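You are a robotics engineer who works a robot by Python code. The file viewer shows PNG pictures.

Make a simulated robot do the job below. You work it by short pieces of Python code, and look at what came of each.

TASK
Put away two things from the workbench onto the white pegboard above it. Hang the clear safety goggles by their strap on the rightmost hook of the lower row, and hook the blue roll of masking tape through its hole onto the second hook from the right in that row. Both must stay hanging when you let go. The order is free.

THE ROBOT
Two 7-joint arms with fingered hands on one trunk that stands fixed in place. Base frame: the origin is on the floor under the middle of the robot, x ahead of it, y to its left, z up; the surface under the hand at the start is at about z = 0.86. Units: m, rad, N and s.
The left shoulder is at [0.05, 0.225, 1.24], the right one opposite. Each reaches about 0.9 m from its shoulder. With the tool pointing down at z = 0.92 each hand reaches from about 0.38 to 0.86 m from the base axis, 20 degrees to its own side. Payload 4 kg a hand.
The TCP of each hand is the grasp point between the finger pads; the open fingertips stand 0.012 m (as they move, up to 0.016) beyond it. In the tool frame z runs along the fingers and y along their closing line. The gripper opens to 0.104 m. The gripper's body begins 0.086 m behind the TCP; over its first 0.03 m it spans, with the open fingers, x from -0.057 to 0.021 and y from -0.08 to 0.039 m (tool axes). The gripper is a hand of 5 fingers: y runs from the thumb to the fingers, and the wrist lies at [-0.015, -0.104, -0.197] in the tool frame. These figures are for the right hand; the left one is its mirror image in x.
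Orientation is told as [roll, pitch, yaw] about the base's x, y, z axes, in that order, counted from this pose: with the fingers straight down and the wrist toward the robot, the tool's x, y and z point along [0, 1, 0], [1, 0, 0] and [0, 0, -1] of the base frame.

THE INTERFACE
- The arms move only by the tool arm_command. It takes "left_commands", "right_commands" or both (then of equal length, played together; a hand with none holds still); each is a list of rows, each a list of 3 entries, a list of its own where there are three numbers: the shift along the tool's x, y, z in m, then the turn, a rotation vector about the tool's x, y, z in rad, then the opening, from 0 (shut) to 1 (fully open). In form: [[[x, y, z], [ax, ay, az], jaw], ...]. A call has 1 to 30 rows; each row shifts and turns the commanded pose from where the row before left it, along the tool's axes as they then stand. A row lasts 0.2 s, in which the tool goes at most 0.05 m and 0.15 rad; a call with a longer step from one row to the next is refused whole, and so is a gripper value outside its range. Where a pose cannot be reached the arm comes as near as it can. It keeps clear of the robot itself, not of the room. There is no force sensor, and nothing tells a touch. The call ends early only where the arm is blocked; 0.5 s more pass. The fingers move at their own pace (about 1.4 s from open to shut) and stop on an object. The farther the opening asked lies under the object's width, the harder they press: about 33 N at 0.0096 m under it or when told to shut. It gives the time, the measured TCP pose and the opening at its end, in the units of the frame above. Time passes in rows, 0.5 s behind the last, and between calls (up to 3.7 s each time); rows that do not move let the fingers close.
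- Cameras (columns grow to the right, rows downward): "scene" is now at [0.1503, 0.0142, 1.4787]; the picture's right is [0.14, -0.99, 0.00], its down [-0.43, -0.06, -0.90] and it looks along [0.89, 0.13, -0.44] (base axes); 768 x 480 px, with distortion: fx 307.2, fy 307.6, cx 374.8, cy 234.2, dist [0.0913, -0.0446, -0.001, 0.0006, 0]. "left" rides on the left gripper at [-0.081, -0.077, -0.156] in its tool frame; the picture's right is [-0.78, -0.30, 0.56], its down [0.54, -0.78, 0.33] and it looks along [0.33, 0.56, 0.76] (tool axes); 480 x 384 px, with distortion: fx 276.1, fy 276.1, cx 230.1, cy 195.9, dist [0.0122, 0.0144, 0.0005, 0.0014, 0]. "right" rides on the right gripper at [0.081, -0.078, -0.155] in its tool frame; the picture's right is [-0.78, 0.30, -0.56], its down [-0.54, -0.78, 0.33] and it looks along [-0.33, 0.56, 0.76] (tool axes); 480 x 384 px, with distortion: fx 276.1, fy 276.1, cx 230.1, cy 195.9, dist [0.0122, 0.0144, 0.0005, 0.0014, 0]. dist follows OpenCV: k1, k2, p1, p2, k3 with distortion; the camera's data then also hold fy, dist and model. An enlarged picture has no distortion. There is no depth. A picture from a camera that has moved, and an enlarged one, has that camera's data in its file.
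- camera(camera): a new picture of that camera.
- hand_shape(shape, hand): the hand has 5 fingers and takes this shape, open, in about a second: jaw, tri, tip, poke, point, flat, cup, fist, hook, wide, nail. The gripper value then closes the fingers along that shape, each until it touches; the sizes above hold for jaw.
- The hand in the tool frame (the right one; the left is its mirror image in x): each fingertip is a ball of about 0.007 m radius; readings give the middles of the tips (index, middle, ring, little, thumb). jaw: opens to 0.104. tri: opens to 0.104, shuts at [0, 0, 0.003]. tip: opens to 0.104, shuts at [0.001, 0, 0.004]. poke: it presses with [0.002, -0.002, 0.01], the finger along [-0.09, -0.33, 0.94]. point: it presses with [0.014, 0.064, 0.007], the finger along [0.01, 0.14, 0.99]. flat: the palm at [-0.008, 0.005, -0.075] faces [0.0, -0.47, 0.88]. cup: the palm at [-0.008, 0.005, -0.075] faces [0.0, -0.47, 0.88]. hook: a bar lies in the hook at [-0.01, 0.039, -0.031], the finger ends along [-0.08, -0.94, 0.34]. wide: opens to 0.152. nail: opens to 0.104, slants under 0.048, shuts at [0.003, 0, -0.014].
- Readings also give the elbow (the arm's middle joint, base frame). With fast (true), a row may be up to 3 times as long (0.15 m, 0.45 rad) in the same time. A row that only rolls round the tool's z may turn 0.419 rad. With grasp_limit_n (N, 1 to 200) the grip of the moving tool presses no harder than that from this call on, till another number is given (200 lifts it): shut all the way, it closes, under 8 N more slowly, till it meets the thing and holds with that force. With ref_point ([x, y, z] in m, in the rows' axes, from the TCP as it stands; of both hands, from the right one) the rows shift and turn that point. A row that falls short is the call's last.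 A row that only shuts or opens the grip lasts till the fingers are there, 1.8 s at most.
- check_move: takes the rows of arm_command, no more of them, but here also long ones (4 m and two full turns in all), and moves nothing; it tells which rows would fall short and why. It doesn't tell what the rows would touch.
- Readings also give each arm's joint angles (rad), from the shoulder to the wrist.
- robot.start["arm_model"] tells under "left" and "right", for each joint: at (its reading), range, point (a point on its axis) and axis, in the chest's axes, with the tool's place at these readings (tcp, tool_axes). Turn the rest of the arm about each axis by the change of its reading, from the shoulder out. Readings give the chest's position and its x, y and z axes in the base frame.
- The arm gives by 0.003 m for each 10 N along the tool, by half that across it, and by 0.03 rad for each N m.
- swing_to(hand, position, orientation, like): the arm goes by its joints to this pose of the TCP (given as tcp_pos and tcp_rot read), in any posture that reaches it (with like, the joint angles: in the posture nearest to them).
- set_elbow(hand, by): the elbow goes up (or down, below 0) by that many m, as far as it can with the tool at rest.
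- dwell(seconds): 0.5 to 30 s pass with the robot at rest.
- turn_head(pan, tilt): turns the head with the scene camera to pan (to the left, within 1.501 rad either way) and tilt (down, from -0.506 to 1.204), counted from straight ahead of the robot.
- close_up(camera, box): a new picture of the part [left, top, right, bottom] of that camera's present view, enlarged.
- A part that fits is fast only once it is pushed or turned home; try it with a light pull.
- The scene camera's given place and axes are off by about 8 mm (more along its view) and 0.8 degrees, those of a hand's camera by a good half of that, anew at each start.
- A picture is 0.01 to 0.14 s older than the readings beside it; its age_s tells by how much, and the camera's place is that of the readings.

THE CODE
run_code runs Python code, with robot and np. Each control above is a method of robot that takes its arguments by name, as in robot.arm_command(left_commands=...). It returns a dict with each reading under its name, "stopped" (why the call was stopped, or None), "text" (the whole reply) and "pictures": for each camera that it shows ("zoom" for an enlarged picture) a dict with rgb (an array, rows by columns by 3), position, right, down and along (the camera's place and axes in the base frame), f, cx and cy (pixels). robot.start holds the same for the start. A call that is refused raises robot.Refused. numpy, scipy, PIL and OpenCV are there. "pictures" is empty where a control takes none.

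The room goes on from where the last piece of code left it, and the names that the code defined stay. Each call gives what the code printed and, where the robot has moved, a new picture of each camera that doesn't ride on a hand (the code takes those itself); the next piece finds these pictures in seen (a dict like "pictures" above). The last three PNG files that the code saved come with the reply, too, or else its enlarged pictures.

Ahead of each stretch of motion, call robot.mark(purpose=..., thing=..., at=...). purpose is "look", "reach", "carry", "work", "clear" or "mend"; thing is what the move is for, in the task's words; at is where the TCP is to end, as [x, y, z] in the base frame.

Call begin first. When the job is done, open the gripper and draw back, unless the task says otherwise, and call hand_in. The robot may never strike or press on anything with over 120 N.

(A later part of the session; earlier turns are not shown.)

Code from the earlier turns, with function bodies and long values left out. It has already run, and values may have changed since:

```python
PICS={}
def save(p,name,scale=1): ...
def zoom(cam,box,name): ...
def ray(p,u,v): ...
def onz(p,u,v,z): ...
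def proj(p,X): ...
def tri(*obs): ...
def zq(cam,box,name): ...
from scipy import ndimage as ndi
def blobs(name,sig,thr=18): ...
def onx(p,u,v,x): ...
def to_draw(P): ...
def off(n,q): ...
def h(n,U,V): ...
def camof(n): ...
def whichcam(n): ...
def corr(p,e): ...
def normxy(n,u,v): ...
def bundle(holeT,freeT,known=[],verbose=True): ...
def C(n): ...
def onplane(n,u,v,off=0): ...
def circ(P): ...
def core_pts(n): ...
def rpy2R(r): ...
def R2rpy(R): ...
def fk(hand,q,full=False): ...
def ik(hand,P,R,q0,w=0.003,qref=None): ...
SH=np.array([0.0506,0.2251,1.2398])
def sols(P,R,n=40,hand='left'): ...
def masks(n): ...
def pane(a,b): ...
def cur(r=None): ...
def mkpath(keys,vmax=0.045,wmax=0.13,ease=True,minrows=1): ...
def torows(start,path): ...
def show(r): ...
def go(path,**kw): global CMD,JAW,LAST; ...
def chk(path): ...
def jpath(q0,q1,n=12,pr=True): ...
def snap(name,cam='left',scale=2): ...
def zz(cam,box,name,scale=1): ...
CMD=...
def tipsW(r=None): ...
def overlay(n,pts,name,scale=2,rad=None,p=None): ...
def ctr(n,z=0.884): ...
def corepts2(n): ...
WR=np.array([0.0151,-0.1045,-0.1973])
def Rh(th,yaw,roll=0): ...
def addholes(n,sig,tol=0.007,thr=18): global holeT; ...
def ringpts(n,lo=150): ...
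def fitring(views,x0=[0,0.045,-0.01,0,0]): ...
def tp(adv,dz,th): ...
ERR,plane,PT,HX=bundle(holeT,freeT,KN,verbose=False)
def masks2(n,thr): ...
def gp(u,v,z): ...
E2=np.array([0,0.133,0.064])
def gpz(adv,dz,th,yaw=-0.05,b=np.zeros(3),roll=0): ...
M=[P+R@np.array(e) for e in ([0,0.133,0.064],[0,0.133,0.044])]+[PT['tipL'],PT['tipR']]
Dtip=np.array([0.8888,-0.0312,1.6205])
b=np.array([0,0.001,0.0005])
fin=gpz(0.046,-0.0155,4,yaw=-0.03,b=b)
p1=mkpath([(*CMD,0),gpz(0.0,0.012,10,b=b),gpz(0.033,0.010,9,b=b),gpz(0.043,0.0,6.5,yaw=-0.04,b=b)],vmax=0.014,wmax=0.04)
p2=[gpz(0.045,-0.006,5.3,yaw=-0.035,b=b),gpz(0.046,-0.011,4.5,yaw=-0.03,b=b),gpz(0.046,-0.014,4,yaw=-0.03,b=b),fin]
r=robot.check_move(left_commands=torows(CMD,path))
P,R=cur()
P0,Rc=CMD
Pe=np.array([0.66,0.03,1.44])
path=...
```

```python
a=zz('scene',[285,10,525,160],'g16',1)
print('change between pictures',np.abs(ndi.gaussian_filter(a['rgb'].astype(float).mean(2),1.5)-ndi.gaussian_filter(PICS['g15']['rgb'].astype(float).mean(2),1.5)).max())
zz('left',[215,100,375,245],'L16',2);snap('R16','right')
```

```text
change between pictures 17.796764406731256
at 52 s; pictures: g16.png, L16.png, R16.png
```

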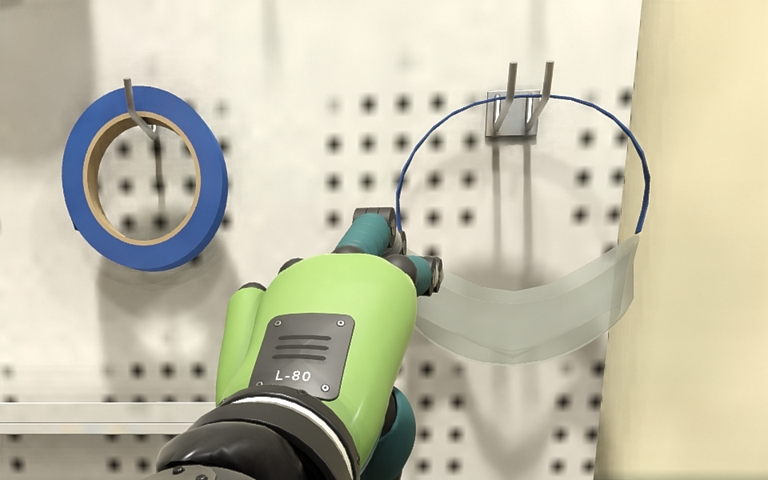

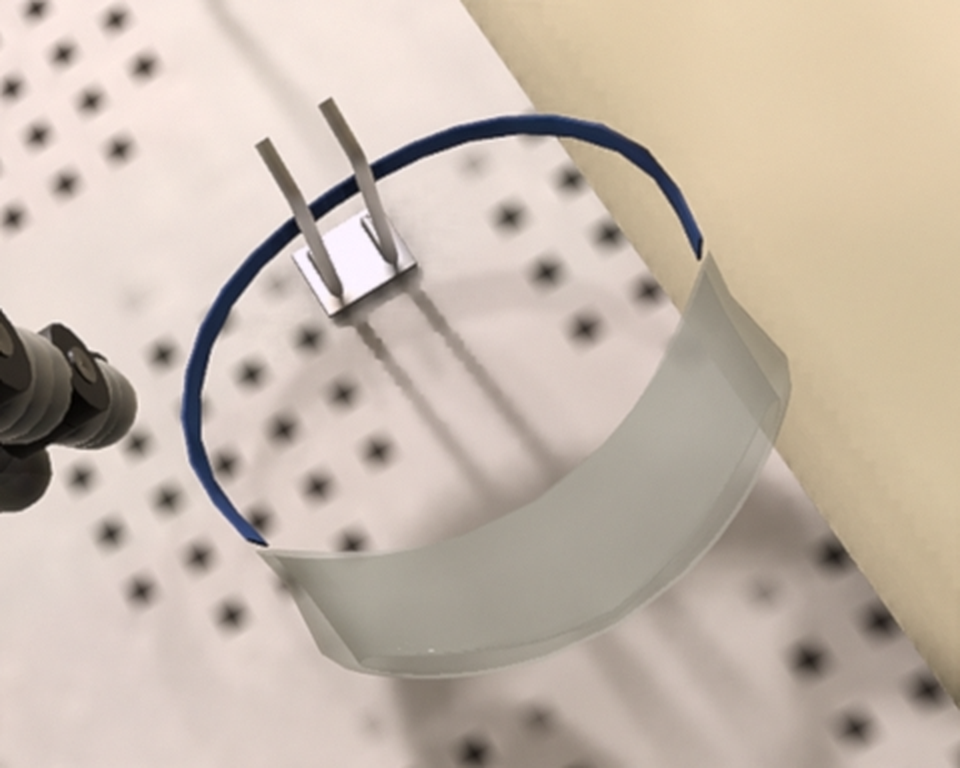

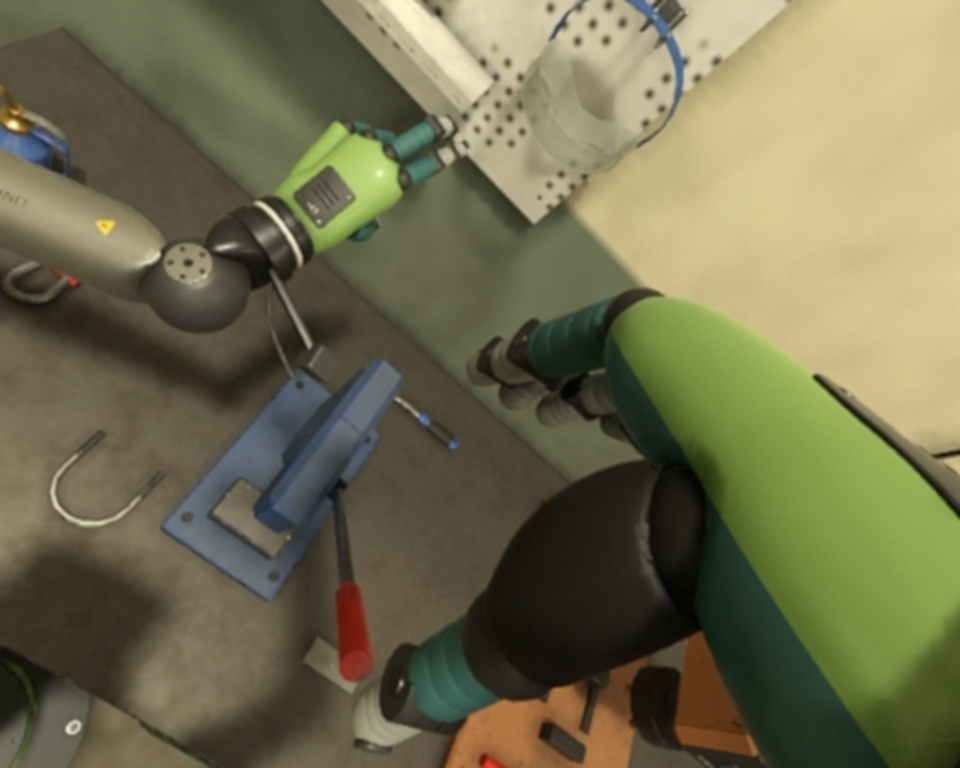

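```python
def df(a,b):
    d=np.abs(ndi.gaussian_filter(PICS[a]['rgb'].astype(float).mean(2),1.5)-ndi.gaussian_filter(PICS[b]['rgb'].astype(float).mean(2),1.5));return d.max().round(1),np.unravel_index(d.argmax(),d.shape)
print(df('g15','g16'))
LAST=robot.dwell(seconds=2.0)
zz('scene',[285,10,525,160],'g17',2);print(df('g16','g17'))
```

```text
(np.float64(17.8), (np.int64(409), np.int64(306)))
(np.float64(27.4), (np.int64(396), np.int64(449)))
at 54 s; pictures: scene, g17.png
```

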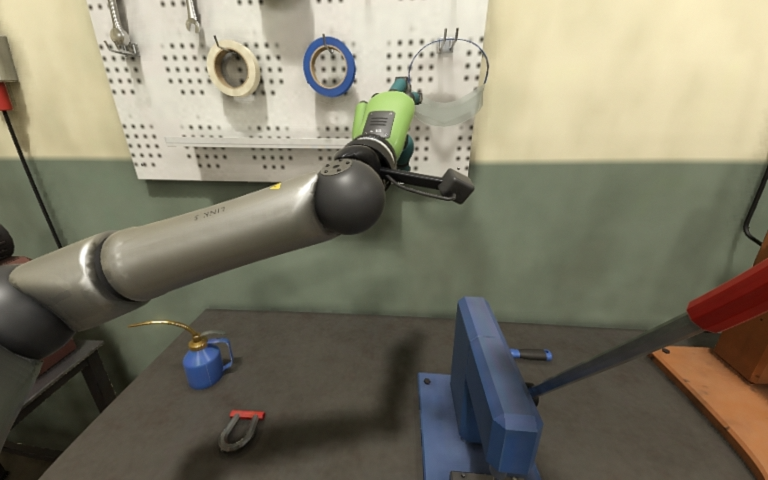

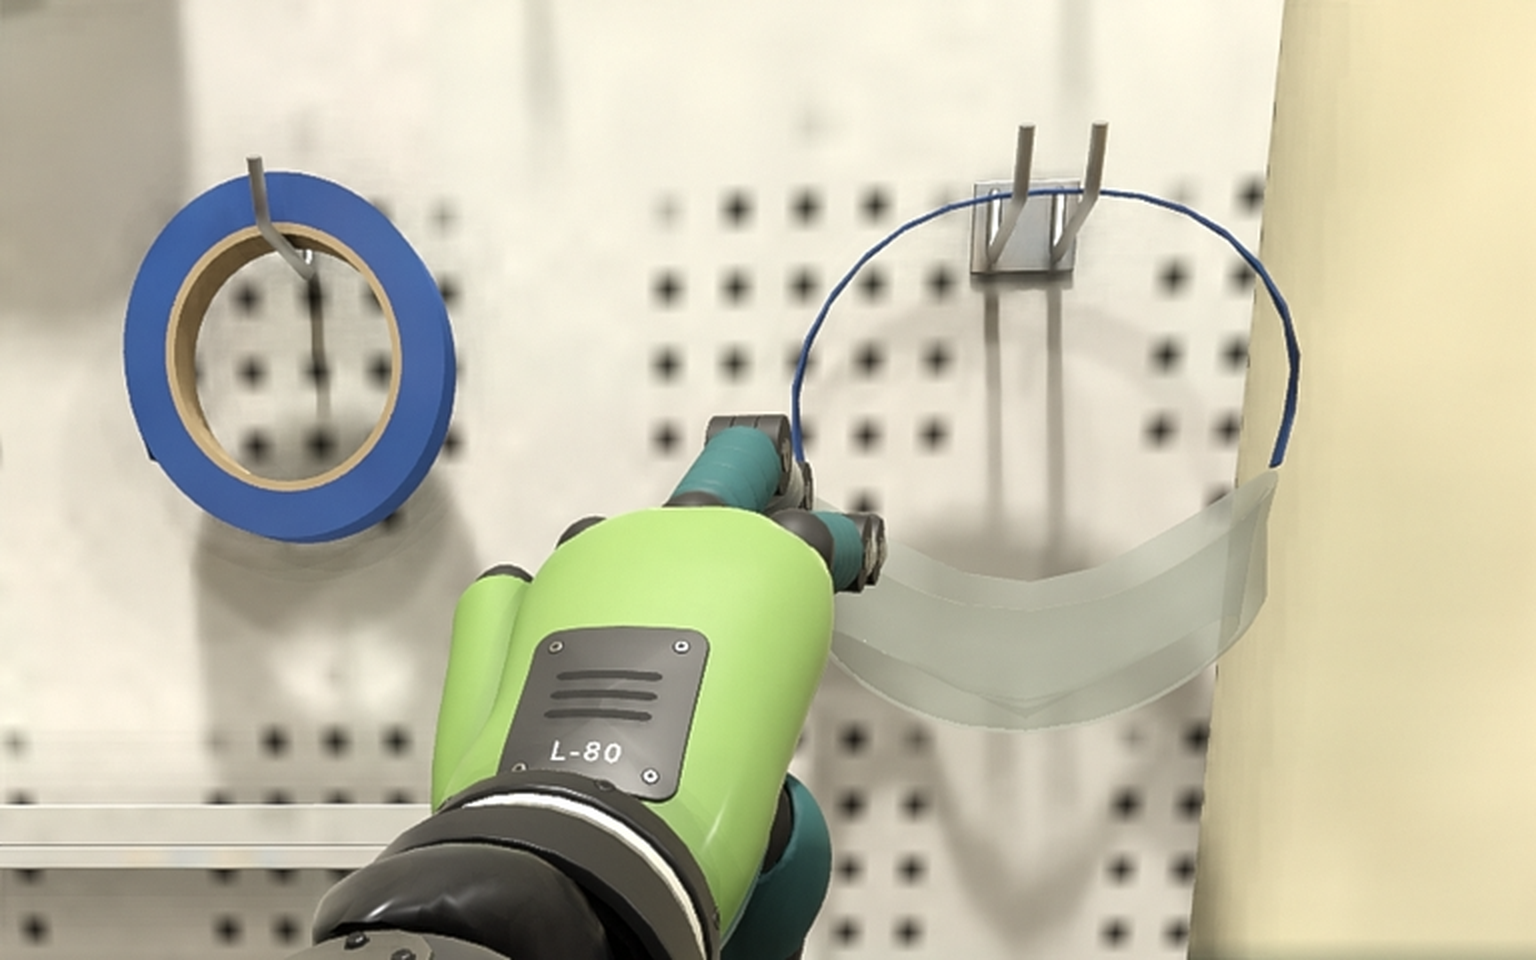

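Request:
hand_in()

```text
Handed in.
```

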